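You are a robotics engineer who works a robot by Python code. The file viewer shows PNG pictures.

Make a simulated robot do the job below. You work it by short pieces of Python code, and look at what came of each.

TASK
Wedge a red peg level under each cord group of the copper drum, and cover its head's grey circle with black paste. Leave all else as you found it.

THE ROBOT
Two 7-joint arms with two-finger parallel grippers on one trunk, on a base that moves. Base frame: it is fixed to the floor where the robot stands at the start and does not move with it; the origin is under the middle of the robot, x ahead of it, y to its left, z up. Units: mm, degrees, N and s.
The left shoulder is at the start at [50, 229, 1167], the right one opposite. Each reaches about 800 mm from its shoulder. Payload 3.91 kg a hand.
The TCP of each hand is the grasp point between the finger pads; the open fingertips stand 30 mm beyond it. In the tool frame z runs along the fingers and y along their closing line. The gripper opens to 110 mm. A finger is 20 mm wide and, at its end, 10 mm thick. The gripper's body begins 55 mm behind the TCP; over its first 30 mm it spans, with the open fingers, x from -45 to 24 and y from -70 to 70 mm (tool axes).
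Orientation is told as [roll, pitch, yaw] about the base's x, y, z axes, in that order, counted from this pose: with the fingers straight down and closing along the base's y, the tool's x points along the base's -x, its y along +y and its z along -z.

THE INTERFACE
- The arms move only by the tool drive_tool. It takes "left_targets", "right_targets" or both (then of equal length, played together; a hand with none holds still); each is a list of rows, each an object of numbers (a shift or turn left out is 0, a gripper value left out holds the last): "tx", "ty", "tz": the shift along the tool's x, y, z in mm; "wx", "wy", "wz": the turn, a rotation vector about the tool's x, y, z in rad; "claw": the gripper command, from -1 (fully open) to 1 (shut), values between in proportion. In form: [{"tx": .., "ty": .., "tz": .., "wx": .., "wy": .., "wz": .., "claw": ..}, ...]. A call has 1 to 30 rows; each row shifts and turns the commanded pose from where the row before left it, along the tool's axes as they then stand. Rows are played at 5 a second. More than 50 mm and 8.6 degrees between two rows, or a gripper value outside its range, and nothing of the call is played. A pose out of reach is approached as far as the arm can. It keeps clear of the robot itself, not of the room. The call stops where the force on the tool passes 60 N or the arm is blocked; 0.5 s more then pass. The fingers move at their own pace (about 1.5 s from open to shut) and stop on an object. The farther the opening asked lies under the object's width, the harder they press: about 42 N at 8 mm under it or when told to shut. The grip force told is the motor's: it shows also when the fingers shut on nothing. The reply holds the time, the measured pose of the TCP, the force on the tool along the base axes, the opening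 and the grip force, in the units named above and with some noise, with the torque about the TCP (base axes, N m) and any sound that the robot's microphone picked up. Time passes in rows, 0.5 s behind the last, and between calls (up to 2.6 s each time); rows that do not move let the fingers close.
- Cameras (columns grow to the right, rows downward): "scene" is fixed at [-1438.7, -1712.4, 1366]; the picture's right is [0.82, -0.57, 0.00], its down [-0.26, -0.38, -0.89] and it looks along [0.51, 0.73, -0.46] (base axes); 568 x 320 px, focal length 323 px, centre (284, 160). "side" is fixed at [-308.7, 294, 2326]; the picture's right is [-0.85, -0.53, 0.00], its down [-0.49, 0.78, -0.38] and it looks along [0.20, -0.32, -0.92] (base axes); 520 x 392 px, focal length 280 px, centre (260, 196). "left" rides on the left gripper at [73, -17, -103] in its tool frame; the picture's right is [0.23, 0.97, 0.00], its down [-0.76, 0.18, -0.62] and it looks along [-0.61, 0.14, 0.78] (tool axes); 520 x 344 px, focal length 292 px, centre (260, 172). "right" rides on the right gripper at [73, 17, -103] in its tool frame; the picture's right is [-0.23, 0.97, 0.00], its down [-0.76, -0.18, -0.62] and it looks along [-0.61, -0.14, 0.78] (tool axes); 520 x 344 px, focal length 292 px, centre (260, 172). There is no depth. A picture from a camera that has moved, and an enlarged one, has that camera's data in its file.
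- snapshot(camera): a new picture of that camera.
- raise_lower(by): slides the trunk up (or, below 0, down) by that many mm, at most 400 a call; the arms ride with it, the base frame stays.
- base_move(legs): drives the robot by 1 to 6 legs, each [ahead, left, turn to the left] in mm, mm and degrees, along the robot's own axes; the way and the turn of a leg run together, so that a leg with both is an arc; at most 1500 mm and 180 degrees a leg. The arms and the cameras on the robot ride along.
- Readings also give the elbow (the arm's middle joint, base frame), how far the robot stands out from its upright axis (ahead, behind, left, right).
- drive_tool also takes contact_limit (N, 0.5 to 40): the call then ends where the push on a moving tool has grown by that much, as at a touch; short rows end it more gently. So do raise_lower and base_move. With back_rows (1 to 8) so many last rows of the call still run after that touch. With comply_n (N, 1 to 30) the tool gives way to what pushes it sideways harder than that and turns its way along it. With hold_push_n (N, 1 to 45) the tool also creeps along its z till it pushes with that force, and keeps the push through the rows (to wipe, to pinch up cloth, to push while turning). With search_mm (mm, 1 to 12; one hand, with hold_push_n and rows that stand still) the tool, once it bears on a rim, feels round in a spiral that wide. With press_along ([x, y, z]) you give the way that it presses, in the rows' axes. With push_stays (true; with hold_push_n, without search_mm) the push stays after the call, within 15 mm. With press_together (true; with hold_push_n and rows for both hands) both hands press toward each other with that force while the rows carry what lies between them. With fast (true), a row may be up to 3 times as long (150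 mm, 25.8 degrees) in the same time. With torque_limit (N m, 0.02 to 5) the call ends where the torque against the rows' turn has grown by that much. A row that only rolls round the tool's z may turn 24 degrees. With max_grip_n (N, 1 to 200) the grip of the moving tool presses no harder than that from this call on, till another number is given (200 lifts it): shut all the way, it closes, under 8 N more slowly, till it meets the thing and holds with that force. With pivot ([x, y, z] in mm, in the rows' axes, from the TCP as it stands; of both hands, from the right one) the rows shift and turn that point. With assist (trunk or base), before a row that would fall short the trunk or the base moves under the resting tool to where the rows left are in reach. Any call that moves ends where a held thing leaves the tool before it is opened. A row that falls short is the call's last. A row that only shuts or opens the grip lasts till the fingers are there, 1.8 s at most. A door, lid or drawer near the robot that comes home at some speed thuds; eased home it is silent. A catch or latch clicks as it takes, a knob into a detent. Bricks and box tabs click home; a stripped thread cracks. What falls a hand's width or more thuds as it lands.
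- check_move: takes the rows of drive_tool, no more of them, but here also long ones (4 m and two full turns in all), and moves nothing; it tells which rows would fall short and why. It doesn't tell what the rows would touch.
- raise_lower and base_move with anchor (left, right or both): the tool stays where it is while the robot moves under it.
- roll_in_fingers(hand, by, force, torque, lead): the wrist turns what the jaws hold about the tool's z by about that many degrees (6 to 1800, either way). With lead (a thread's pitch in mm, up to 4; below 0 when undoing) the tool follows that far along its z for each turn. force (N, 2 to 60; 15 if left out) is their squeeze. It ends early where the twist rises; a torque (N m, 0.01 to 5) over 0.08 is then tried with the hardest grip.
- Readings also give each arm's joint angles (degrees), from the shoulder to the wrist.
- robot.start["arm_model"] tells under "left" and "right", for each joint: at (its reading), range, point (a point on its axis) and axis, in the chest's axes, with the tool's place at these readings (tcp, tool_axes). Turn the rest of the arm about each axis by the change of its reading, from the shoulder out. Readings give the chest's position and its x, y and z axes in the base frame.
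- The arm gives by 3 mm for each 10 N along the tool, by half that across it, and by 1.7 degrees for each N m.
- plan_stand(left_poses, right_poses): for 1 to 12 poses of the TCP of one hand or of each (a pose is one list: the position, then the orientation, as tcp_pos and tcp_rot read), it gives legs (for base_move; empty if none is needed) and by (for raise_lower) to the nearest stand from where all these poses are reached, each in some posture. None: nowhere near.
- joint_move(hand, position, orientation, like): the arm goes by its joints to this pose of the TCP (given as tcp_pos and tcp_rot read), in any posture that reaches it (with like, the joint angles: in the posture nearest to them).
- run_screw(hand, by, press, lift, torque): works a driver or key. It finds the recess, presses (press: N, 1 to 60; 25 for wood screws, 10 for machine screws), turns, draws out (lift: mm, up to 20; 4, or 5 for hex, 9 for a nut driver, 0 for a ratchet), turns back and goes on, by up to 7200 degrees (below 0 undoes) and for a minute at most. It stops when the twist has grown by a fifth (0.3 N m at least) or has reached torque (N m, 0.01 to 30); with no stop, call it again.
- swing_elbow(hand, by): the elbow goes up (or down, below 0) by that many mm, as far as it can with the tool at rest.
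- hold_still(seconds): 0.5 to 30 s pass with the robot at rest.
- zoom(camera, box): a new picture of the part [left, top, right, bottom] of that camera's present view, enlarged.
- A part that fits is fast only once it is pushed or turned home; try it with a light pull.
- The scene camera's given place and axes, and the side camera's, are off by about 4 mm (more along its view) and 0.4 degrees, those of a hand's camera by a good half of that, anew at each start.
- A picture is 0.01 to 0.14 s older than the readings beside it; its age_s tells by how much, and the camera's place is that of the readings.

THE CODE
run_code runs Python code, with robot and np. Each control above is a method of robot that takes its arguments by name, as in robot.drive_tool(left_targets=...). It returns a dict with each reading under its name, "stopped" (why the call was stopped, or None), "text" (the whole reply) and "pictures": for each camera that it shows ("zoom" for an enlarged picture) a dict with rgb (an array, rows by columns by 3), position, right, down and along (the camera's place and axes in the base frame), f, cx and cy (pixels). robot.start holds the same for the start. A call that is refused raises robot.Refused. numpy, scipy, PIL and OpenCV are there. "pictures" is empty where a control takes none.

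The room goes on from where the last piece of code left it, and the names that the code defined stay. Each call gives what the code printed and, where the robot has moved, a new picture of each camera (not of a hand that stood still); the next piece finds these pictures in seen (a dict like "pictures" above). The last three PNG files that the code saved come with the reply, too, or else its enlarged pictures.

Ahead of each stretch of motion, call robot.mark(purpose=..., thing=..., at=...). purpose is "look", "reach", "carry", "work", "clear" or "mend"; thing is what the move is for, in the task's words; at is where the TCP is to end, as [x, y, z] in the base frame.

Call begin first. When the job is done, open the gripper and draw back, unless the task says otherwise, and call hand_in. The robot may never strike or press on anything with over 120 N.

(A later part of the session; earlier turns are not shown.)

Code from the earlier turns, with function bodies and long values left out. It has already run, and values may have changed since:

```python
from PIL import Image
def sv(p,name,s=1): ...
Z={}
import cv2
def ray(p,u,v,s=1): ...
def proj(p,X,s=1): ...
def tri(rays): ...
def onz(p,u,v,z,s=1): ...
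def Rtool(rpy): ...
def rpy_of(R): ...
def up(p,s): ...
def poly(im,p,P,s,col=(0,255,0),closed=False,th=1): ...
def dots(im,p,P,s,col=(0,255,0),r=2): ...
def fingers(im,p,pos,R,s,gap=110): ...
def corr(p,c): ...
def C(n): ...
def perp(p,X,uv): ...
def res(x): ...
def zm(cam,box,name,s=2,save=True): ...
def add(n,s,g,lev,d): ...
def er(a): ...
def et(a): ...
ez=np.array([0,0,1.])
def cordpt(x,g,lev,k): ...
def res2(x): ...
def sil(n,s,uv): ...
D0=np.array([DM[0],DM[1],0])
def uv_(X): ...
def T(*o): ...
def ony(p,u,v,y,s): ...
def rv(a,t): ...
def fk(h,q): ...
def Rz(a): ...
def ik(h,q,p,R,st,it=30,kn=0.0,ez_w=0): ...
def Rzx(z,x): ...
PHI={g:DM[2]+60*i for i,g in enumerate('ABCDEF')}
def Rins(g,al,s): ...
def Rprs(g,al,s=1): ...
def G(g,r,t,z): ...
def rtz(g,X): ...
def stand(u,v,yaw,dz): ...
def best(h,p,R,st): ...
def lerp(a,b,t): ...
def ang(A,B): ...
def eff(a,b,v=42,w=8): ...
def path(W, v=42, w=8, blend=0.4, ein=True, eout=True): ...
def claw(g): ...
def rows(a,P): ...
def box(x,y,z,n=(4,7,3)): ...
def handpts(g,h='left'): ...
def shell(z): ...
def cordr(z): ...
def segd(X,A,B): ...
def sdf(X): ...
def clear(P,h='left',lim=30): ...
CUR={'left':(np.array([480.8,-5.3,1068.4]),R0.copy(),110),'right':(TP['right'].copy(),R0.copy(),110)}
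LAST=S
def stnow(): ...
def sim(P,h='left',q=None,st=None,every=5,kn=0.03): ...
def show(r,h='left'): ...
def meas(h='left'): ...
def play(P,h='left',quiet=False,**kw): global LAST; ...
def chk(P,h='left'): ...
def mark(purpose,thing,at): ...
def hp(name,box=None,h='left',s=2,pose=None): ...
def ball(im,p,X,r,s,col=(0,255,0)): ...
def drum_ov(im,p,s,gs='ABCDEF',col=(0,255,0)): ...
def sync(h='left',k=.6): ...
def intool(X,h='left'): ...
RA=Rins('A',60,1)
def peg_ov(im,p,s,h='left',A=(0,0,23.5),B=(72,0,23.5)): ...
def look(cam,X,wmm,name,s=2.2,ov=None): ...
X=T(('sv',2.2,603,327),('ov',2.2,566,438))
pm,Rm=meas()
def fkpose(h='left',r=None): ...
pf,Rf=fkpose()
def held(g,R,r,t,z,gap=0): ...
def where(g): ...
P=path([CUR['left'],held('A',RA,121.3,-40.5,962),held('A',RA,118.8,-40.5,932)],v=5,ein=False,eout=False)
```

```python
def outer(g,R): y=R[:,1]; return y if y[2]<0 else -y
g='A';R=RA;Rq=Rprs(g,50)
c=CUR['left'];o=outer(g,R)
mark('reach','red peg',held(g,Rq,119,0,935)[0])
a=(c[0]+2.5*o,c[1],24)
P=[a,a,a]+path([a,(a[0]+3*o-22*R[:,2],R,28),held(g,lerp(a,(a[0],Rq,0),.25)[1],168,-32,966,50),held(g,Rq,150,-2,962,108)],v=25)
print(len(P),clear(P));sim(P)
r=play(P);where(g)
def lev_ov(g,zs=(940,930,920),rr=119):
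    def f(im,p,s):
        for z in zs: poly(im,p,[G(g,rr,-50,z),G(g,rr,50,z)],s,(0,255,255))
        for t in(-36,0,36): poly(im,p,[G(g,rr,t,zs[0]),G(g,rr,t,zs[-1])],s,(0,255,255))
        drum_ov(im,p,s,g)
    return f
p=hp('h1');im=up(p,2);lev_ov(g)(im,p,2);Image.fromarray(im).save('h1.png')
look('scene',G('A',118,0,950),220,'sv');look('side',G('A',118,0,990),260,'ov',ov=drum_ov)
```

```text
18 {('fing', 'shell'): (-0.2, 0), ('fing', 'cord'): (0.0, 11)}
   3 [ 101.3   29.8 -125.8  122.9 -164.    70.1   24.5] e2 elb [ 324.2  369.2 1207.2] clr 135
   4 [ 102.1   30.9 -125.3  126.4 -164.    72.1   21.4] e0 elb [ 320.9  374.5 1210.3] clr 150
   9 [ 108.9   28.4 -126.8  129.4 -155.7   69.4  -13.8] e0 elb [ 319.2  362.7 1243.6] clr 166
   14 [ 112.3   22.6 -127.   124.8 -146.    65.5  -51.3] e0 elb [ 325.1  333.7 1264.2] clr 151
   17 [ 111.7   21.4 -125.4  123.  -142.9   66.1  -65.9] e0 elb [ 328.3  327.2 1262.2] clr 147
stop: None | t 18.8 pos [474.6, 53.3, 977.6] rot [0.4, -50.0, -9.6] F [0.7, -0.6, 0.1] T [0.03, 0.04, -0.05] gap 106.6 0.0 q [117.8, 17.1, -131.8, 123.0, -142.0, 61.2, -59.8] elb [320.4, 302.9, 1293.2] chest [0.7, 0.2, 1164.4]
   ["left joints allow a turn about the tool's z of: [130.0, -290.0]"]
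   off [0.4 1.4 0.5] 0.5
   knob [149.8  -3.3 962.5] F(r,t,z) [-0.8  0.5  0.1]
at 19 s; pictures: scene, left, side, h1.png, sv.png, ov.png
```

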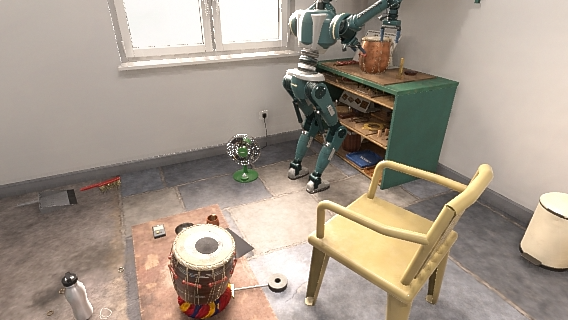

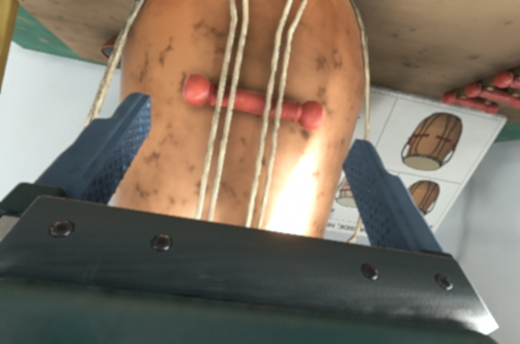

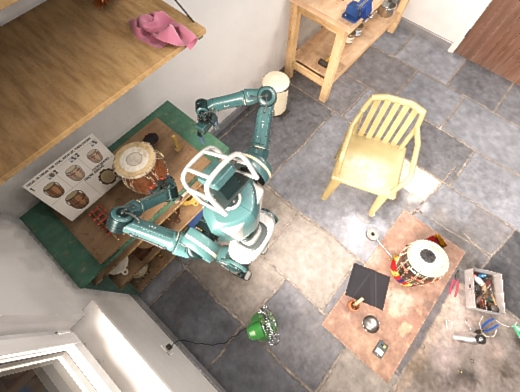

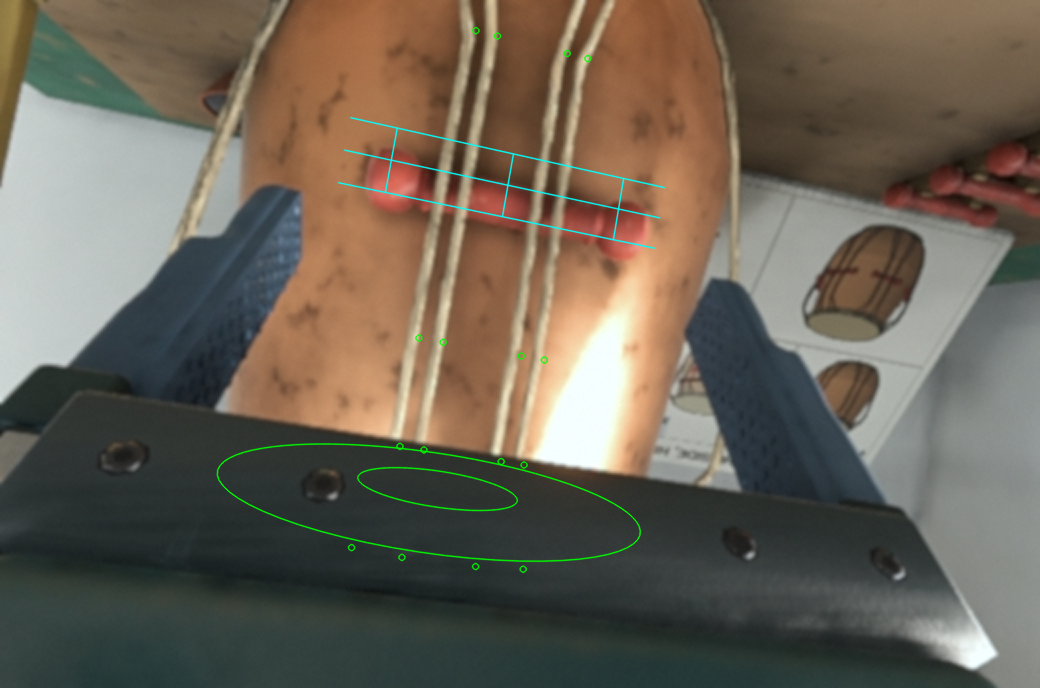

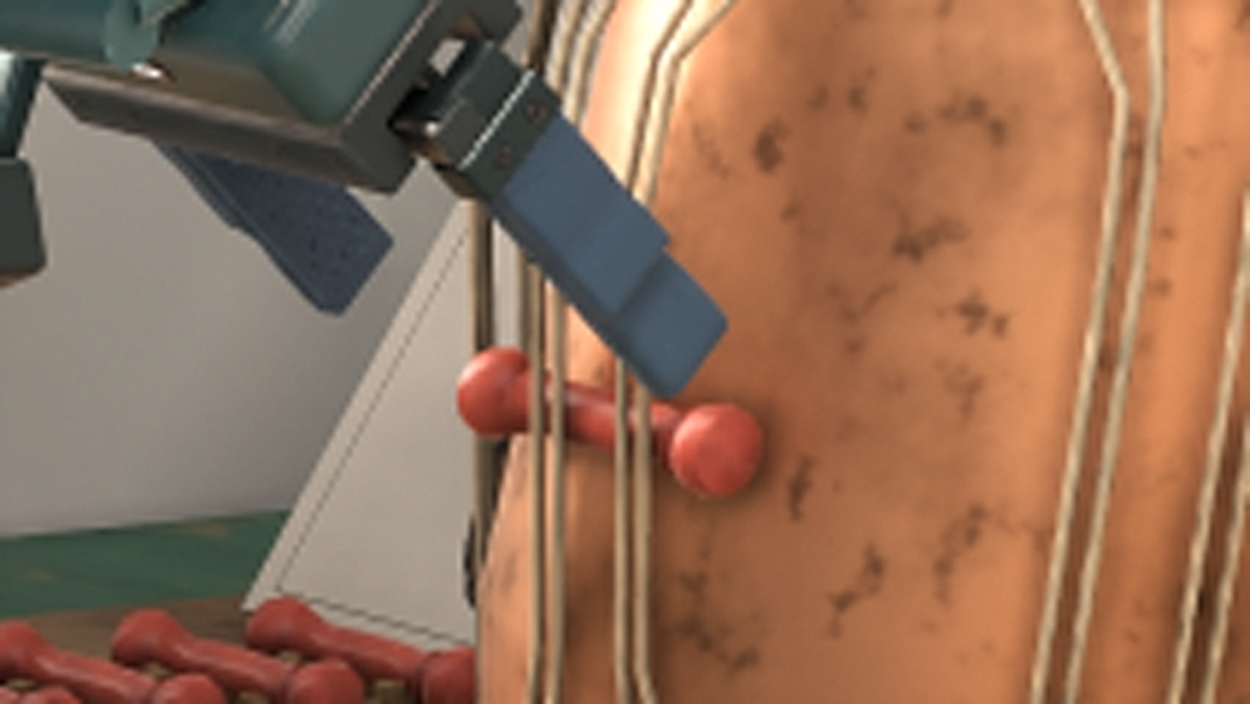

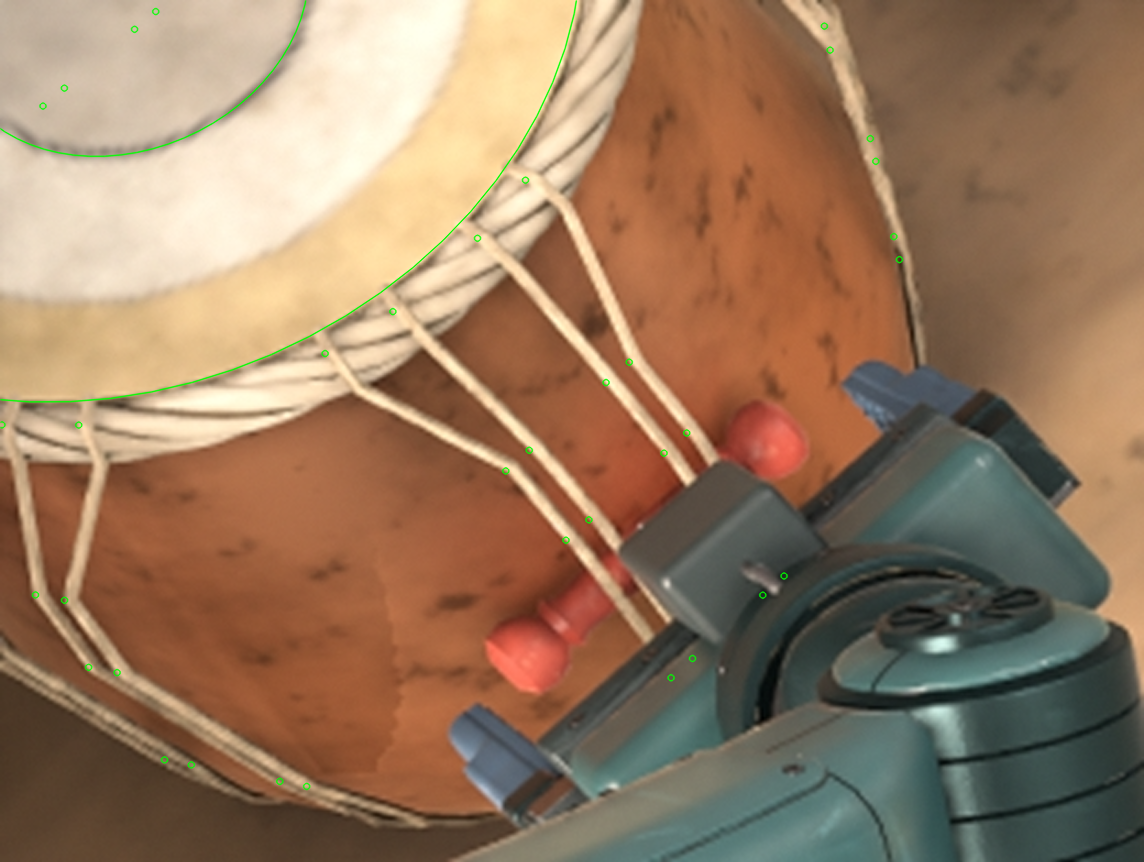

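```python
from scipy import ndimage as ndi
D00=D0.copy();PHI0=dict(PHI)
gx,gy=np.meshgrid(np.arange(-108,108.1,.7),np.arange(-108,108.1,.7));gm=np.hypot(gx,gy)<106.5
def samp(p,X,img=None):
    q=proj(p,X.reshape(-1,3)).reshape(X.shape[:-1]+(2,))-0.5
    return cv2.remap((p['rgb'] if img is None else img).astype(np.float32),q[...,0].astype(np.float32),q[...,1].astype(np.float32),cv2.INTER_CUBIC,borderValue=0)
def headX(x): return np.stack([gx,gy,0*gx],-1)@Rz(x[2]).T+D00+[x[0],x[1],1051]
def feat(rgb,m):
    L=np.log(np.clip(rgb.mean(2),5,None));w=m.astype(float)
    return ndi.gaussian_filter(L,1)-ndi.gaussian_filter(L*w,8)/(ndi.gaussian_filter(w,8)+1e-6)
HREF=samp(C('dref'),headX([0,0,0]));DX=np.zeros(3)
def track(apply=True):
    global DX,D0
    zm('side',[106,135,180,197],'dn',2.2,save=False);p=C('dn');x=DX.copy()
    for it in range(25):
        I=samp(p,headX(x));m=ndi.binary_opening((I[...,0]>I[...,1]*1.02)&(I[...,0]>I[...,2]*1.07)&(I[...,0]<I[...,1]*1.5),iterations=2);m=ndi.binary_erosion(m,iterations=4)&gm
        a=feat(HREF,m);b=feat(I,m);by,bx=np.gradient((a+b)/2,.7)
        J=np.stack([bx,by,(-gy*bx+gx*by)*np.pi/180],-1)[m];e=(a-b)[m];w=1/np.sqrt(1+(e/.05)**2)
        d=np.linalg.lstsq(J*w[:,None],e*w,rcond=None)[0];x+=d
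        if np.abs(d).max()<.005: break
    cc=np.corrcoef(a[m],b[m])[0,1]
    print('drum dx,dy,dyaw',np.round(x,2).tolist(),'seen %.2f corr %.2f'%(m.sum()/gm.sum(),cc))
    if apply and cc>.8 and m.sum()/gm.sum()>.25:
        DX=x;D0=D00+[x[0],x[1],0]
        for g in PHI: PHI[g]=PHI0[g]+x[2]
track()
for o in[(('sv',2.2,716,451),('ov',2.2,765,440),('h1',2,395,182)),(('sv',2.2,501,392),('ov',2.2,527,654),('h1',2,620,231))]:
    X=T(*o);print(rtz('A',X[0]),X[2])
def onplane(p,u,v,s,g,r):
    o,d=ray(p,u,v,s);n=er(PHI[g]);return o+d*(r-(o-D0)@n)/(d@n)
def findpeg(p,g,rr=118.5,dbg=None):
    tt,zz=np.meshgrid(np.arange(-70,70.1,.25),np.arange(990,880,-.25))
    X=D0+rr*er(PHI[g])+tt[...,None]*et(PHI[g])+zz[...,None]*ez;I=samp(p,X)
    Rr,Gg,Bb=[ndi.gaussian_filter(I[...,i],1) for i in range(3)]
    m=(Rr>1.45*Gg)&((Gg-Bb)<0.16*(Rr-Bb))&(Rr>35);m=ndi.binary_fill_holes(ndi.binary_closing(m,iterations=3));dt=ndi.distance_transform_edt(m)*.25;out=[]
    for sg in(-1,1):
        d=dt*((sg*tt>15)&(sg*tt<56));w=np.clip(d-(d.max()-.7),0,None);out.append(np.array([(w*tt).sum()/w.sum(),(w*zz).sum()/w.sum(),d.max()]))
    if dbg:
        im=np.clip(I,0,255).astype(np.uint8)
        for o in out: cv2.circle(im,(int((o[0]+70)*4),int((990-o[1])*4)),37,(0,255,0),1)
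        Image.fromarray(im).resize((1120,880)).save(dbg+'.png')
    a,b=out;print('peg',g,'knobs(t,z,r)',a,b,'mid',(a+b)[:2]/2,'tilt %.1f'%np.degrees(np.arctan2(b[1]-a[1],b[0]-a[0])));return a,b
findpeg(C('h1'),'A',dbg='fp')
```

```text
drum dx,dy,dyaw [0.24, -0.38, 0.3] seen 0.98 corr 0.96
[119.   33.  935.1] [0.8 0.4 1.1]
[119.5 -39.7 936.1] [0.5 1.1 1.4]
peg A knobs(t,z,r) [-38.5 937.1   7.2] [ 32.7 935.8   8. ] mid [ -2.9 936.5] tilt -1.0
at 19 s; pictures: fp.png
```

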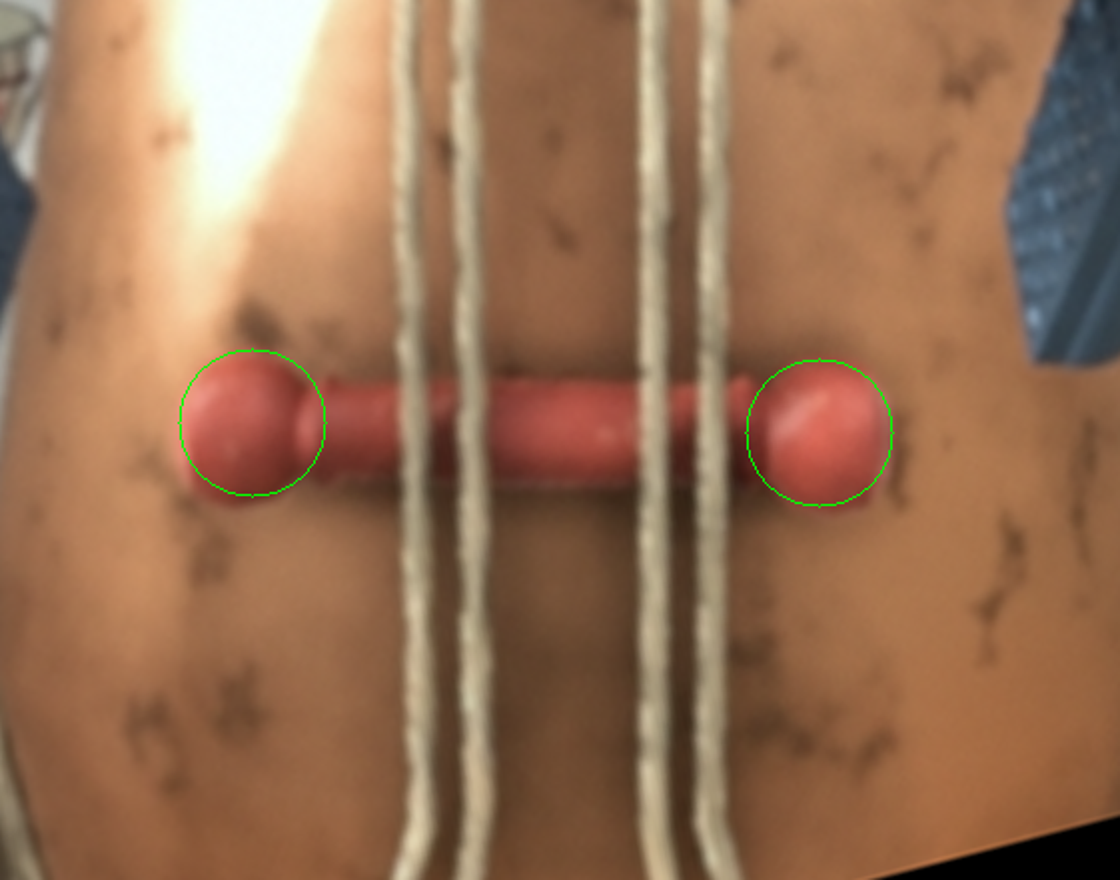

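```python
sync(k=.7);Rq=Rprs(g,50)
P=path([CUR['left'],held(g,Rq,119,0,936,108)],v=20);P+=[(P[-1][0],P[-1][1],0)]
print(clear(P[:-1]+[(P[-1][0],P[-1][1],88)]))
r=play(P);where(g)
sync(k=.5)
mark('work','red peg',held(g,Rq,120.5,0,915)[0])
P=path([CUR['left'],held(g,Rq,121,0,912)],v=1.5,ein=False,eout=False)
r=play(P,contact_limit=15);where(g);track(False)
findpeg(hp('h1'),g,119.5,dbg='fp');look('scene',G('A',118,0,950),220,'sv',ov=drum_ov)
```

```text
{('fing', 'shell'): (4.8, 4), ('body', 'cord'): (20.6, 3), ('fing', 'cord'): (24.5, 4)}
stop: None | t 21.0 pos [504.5, 44.1, 952.6] rot [-0.4, -50.1, -8.0] F [0.0, -0.1, 0.4] T [0.03, 0.0, 0.0] gap 86.6 41.8 q [110.0, 16.7, -129.9, 114.8, -144.9, 60.5, -62.9] elb [337.6, 302.2, 1258.3] chest [0.3, 0.7, 1165.0]
   ["left joints allow a turn about the tool's z of: [130.0, -280.0]"]
   off [-0.1  0.   1.5] 0.4
   knob [119.1  -0.  937.5] F(r,t,z) [-0.   0.1  0.4]
stop: stopped in row 9 (left hand): the force on the tool changed by as much as was asked; the commanded pose now lies on the row's line, as far along as the tool got | t 23.3 pos [504.3, 43.7, 949.3] rot [-0.4, -50.5, -8.0] F [0.6, 1.5, 3.2] T [-0.07, -0.05, -0.29] gap 86.6 42.1 q [109.5, 16.6, -129.9, 114.7, -145.8, 60.9, -62.6] elb [338.9, 303.6, 1254.2] chest [0.1, 0.7, 1164.9]
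   ["left joints allow a turn about the tool's z of: [130.0, -280.0]", "stopped in row 9 (left hand): the force on the tool changed by as much as was asked; the commanded pose now lies on the row's line, as far along as the tool got"]
   off [ 1.7 -0.7 22.2] 0.6
   knob [119.1   0.4 934.4] F(r,t,z) [-0.4 -1.6  3.2]
drum dx,dy,dyaw [0.23, -0.38, 0.31] seen 0.97 corr 0.96
peg A knobs(t,z,r) [-35.9 933.6   6.7] [ 35.5 933.7   7.4] mid [ -0.2 933.6] tilt 0.1
at 23 s; pictures: scene, left, side, h1.png, fp.png, sv.png
```

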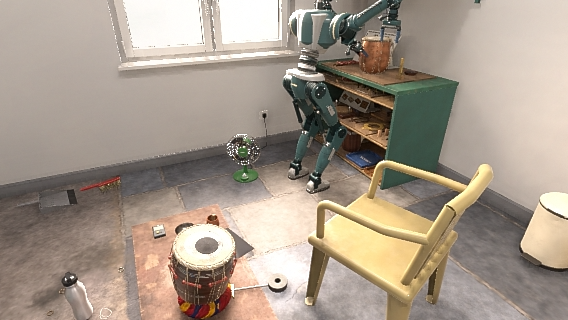

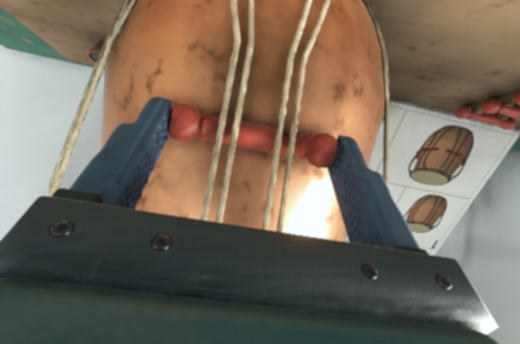

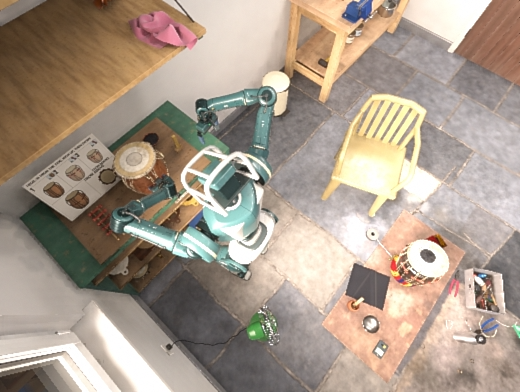

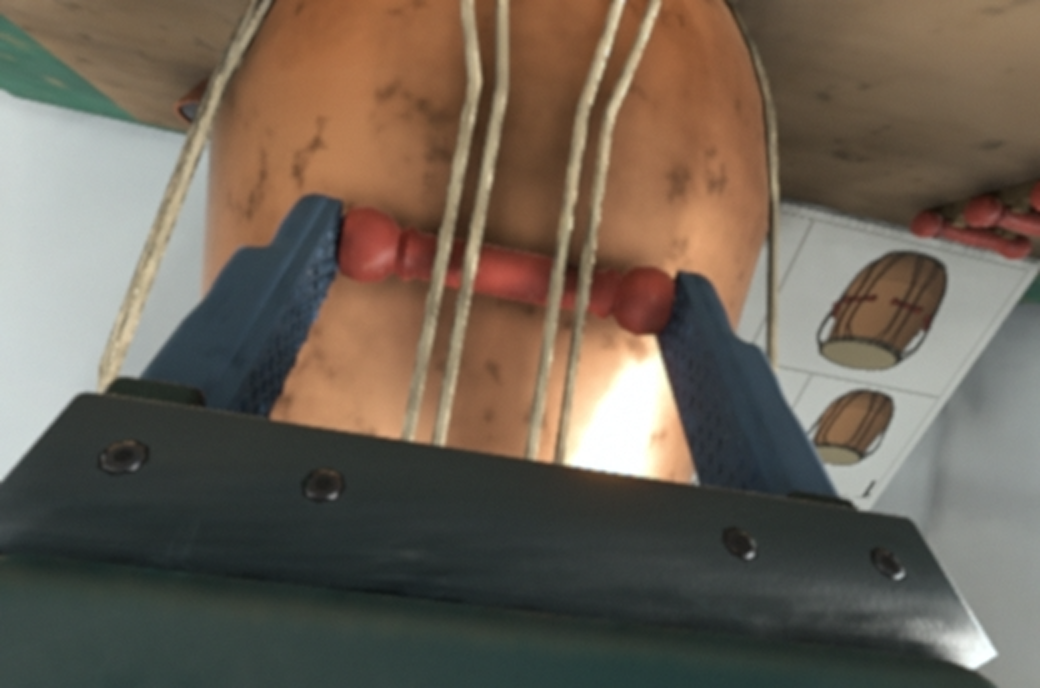

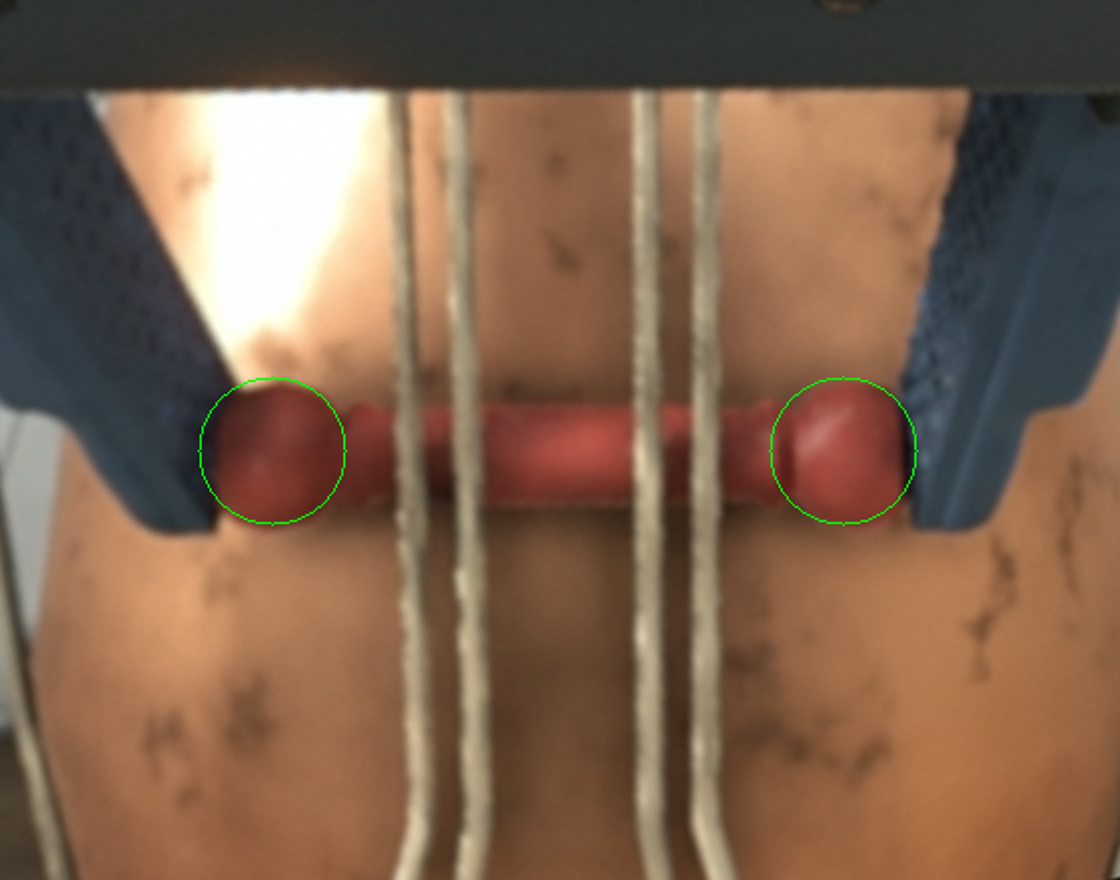

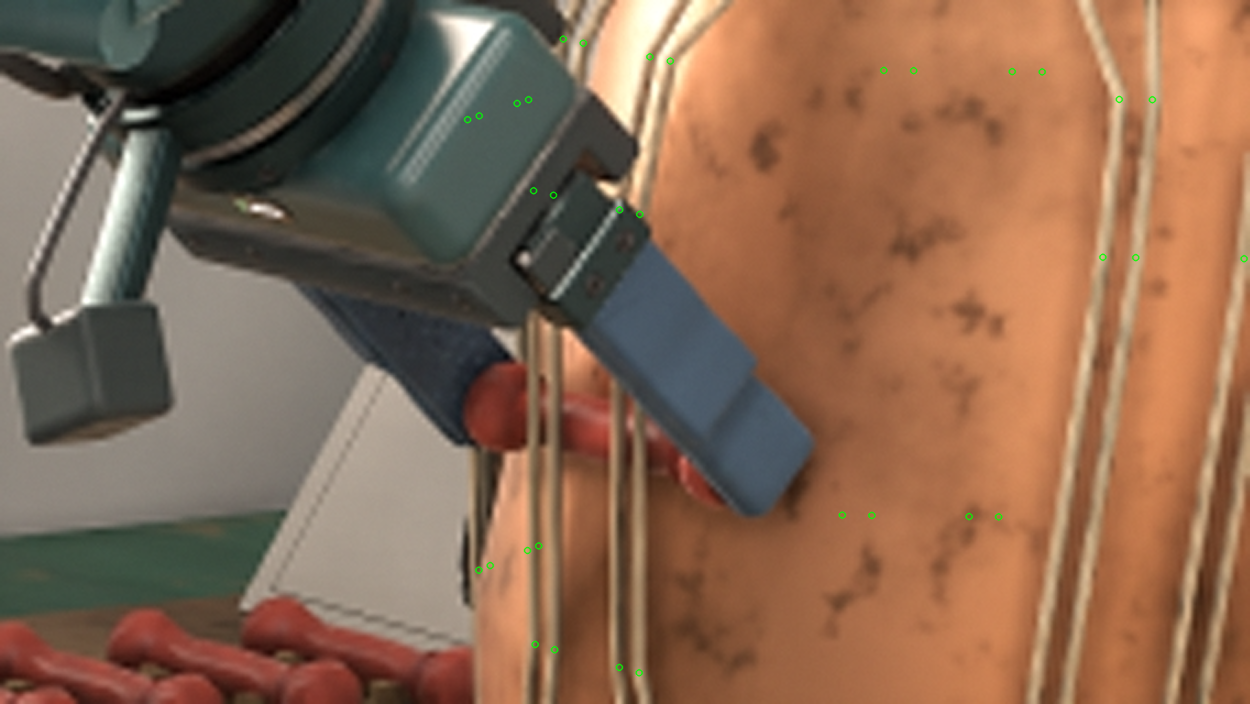

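```python
c=CUR['left']
P=path([c,(c[0]-26*ez+1.0*er(PHI[g]),c[1],0)],v=2,ein=False,eout=False)
r=play(P,contact_limit=25);where(g);track(False)
findpeg(hp('h1'),g,119.5,dbg='fp')
c=CUR['left'];a=(c[0]+4.5*ez,c[1],0)
r=play([a,a,a,a]);where(g)
findpeg(hp('h1'),g,119.5,dbg='fp');track(False);look('scene',G('A',118,0,950),220,'sv',ov=drum_ov)
```

```text
stop: stopped in row 9 (left hand): the force on the tool changed by as much as was asked; the commanded pose now lies on the row's line, as far along as the tool got | t 25.7 pos [504.1, 44.0, 948.9] rot [0.1, -52.2, -8.4] F [-3.6, -1.9, 3.2] T [0.07, -0.1, 0.55] gap 86.6 42.2 q [108.6, 16.5, -130.0, 115.0, -148.4, 62.6, -61.4] elb [337.7, 303.6, 1248.6] chest [-0.4, -0.4, 1165.4]
   ["left joints allow a turn about the tool's z of: [130.0, -280.0]", "stopped in row 9 (left hand): the force on the tool changed by as much as was asked; the commanded pose now lies on the row's line, as far along as the tool got"]
   off [ 0.8  0.2 25.6] 1.7
   knob [118.9   0.1 934.5] F(r,t,z) [3.3 2.4 3.2]
drum dx,dy,dyaw [0.24, -0.4, 0.33] seen 0.97 corr 0.96
peg A knobs(t,z,r) [-35.8 932.9   6.7] [ 35.8 932.9   7.5] mid [  0.  932.9] tilt 0.0
stop: None | t 26.5 pos [504.7, 43.7, 950.4] rot [0.0, -51.7, -8.6] F [-2.4, 0.5, -0.7] T [0.03, 0.14, -0.02] gap 86.6 41.4 q [108.9, 16.6, -129.9, 115.1, -147.6, 62.1, -62.0] elb [339.8, 304.6, 1251.1] chest [1.6, 1.2, 1164.5]
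   ['left_mean force: [-2.3, -0.41, 0.08]', 'right_mean force: [0.38, -0.28, 0.21]', "left joints allow a turn about the tool's z of: [130.0, -280.0]"]
   off [ 0.6 -0.3 -3. ] 0.6
   knob [118.4   0.4 935.8] F(r,t,z) [2.2 0.7 0.1]
peg A knobs(t,z,r) [-36.  933.    6.4] [ 36.9 933.3   7.8] mid [  0.5 933.1] tilt 0.2
drum dx,dy,dyaw [0.35, -0.29, 0.22] seen 0.98 corr 0.96
at 27 s; pictures: scene, side, h1.png, fp.png, sv.png
```

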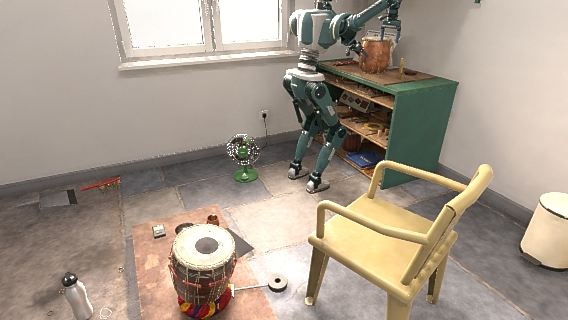

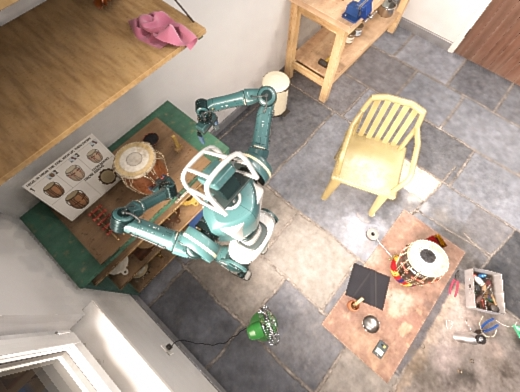

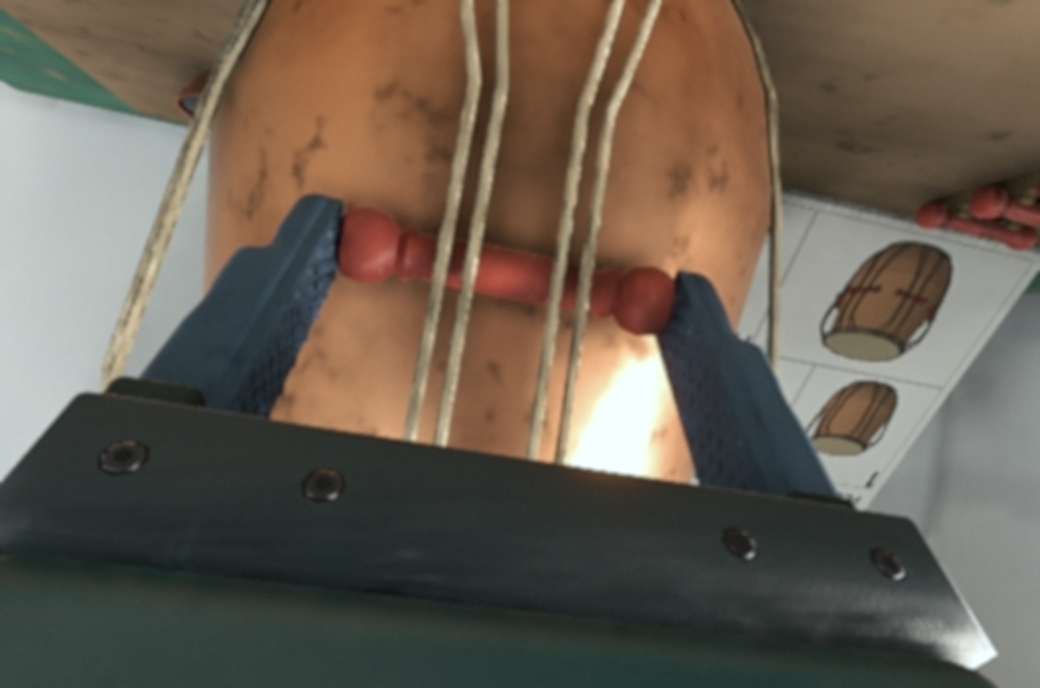

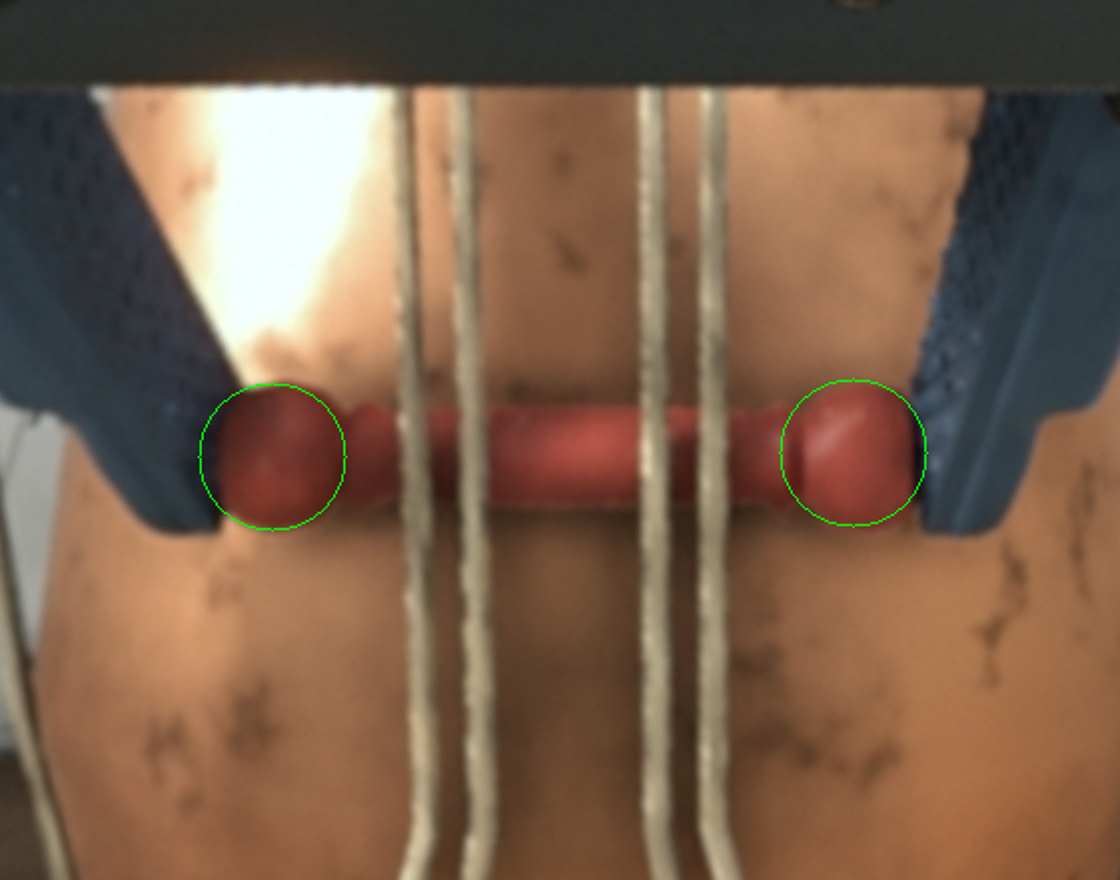

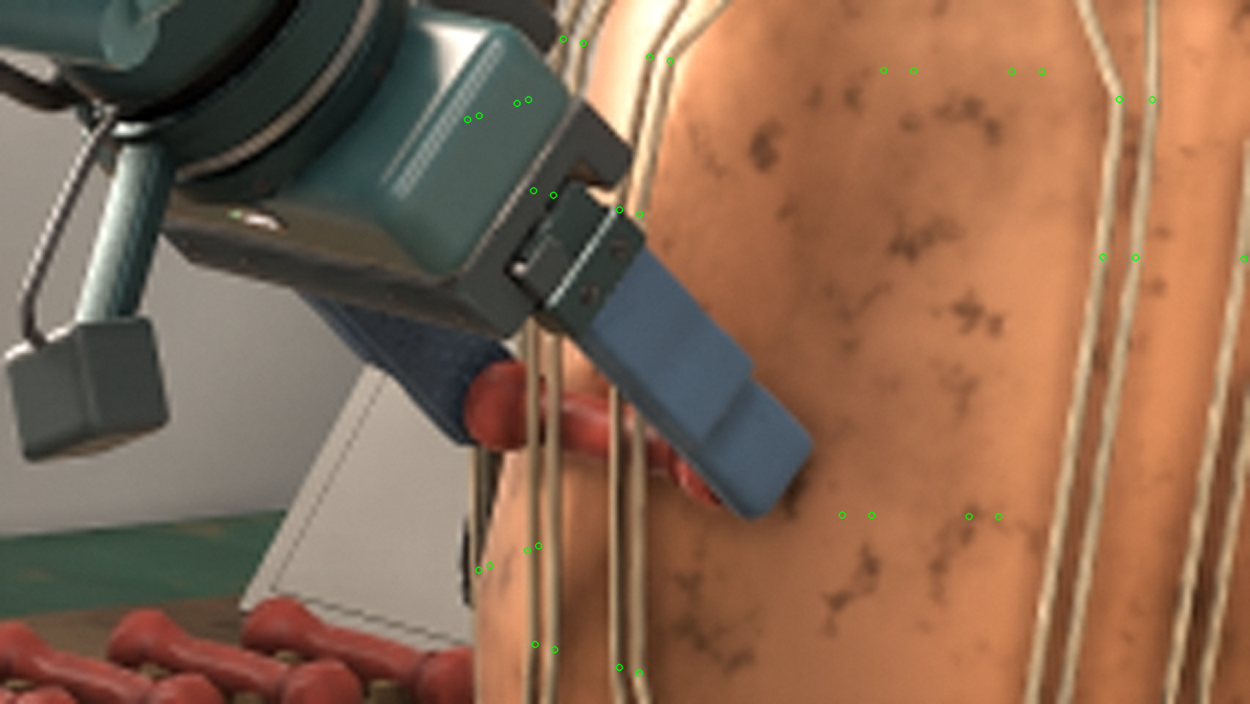

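```python
c=CUR['left'];a=(c[0]+5*ez+0.7*er(PHI[g]),c[1],0)
r=play([a,a,a,a]);where(g)
findpeg(hp('h1'),g,119.5,dbg='fp');track(False);look('scene',G('A',118,0,950),220,'sv',ov=drum_ov)
```

```text
stop: None | t 27.4 pos [505.4, 43.2, 956.6] rot [0.0, -52.2, -8.5] F [-0.9, 0.4, 1.1] T [0.0, -0.02, -0.07] gap 86.6 42.1 q [109.7, 16.9, -129.5, 115.5, -147.1, 62.4, -62.2] elb [338.8, 304.1, 1254.2] chest [1.3, 1.1, 1164.6]
   ['left_mean force: [-0.52, 0.5, 0.13]', 'right_mean force: [0.48, -0.19, -0.03]', "left joints allow a turn about the tool's z of: [130.0, -280.0]"]
   off [ 2.  -0.9 -1.8] 0.2
   knob [117.5   0.7 942.2] F(r,t,z) [ 0.6 -0.4  0.1]
peg A knobs(t,z,r) [-35.  941.2   6.4] [ 36.5 941.5   7.5] mid [  0.8 941.3] tilt 0.2
drum dx,dy,dyaw [0.32, -0.28, 0.23] seen 0.98 corr 0.96
at 27 s; pictures: scene, left, side, h1.png, fp.png, sv.png
```

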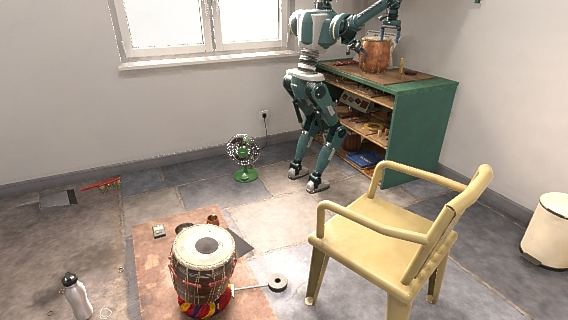

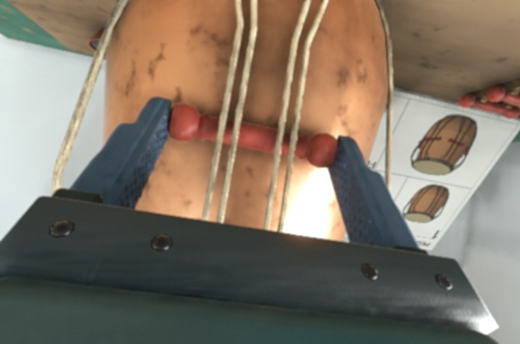

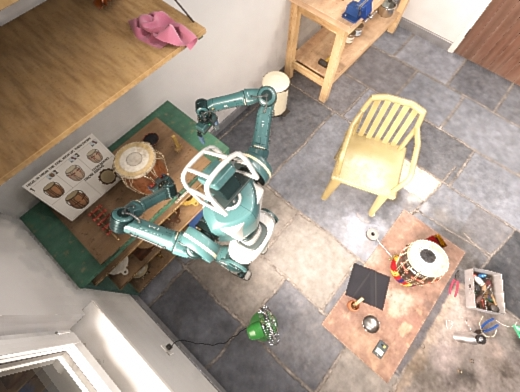

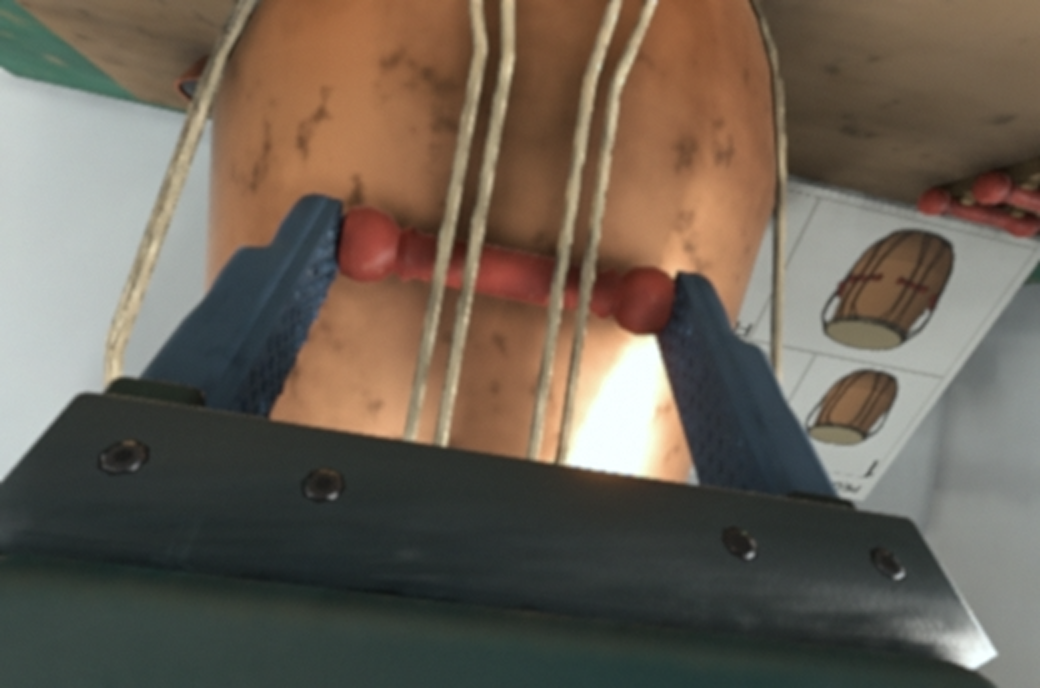

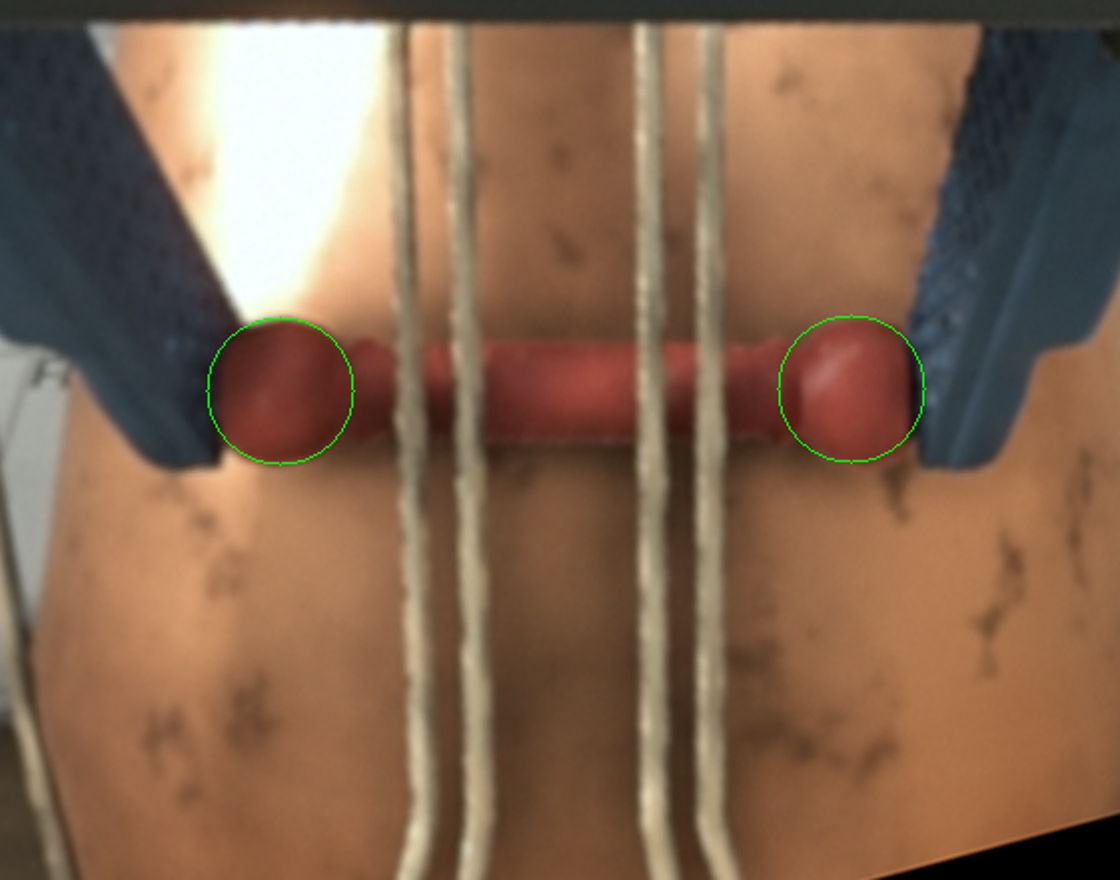

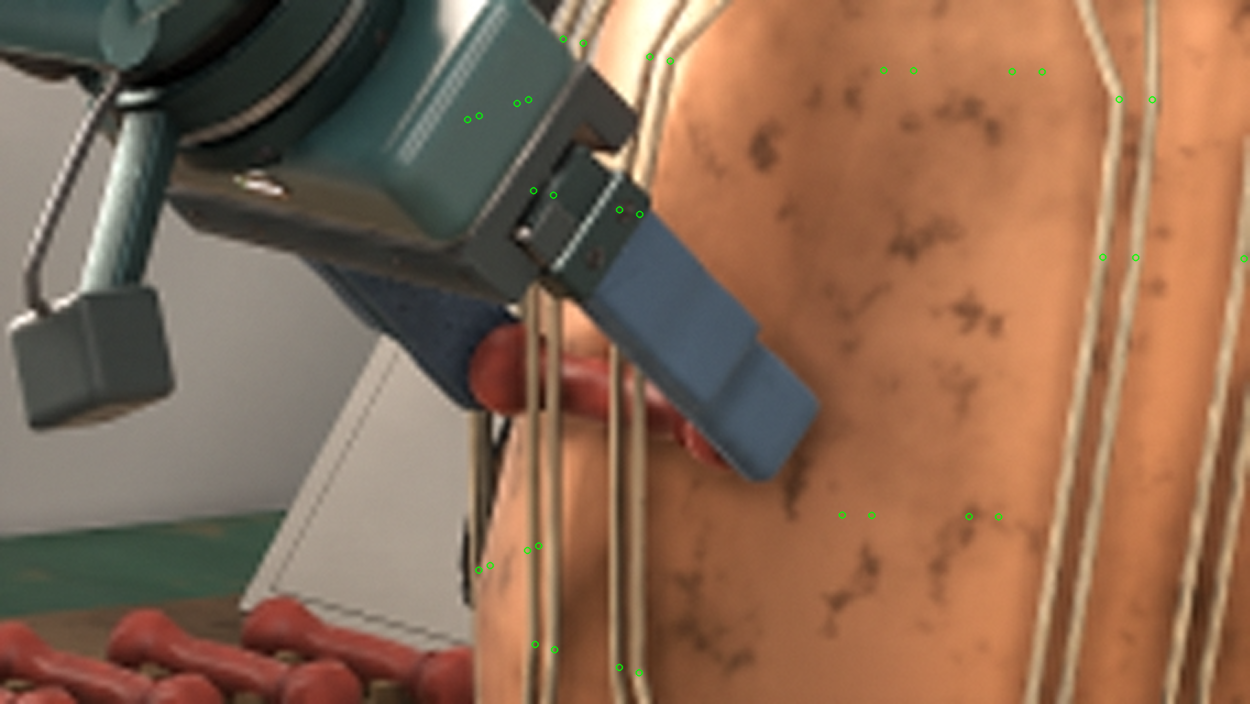

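```python
zm('side',[62,184,94,213],'c2',2,save=False)
TL=np.array([1004.5,442.7,1053.5]);TR=np.array([940.5,25.9,1053.5]);BL=np.array([853.8,465,797.])
a=(TR-TL)/np.linalg.norm(TR-TL);b=BL-TL;b-=a*(b@a);b/=np.linalg.norm(b)
aa,bb=np.meshgrid(np.arange(35,185,.125),np.arange(155,295,.125))
I=samp(C('c2'),TL+aa[...,None]*a+bb[...,None]*b);Image.fromarray(np.clip(I*1.3,0,255).astype(np.uint8)).save('sheet.png')
```

```text
at 27 s; pictures: sheet.png
```

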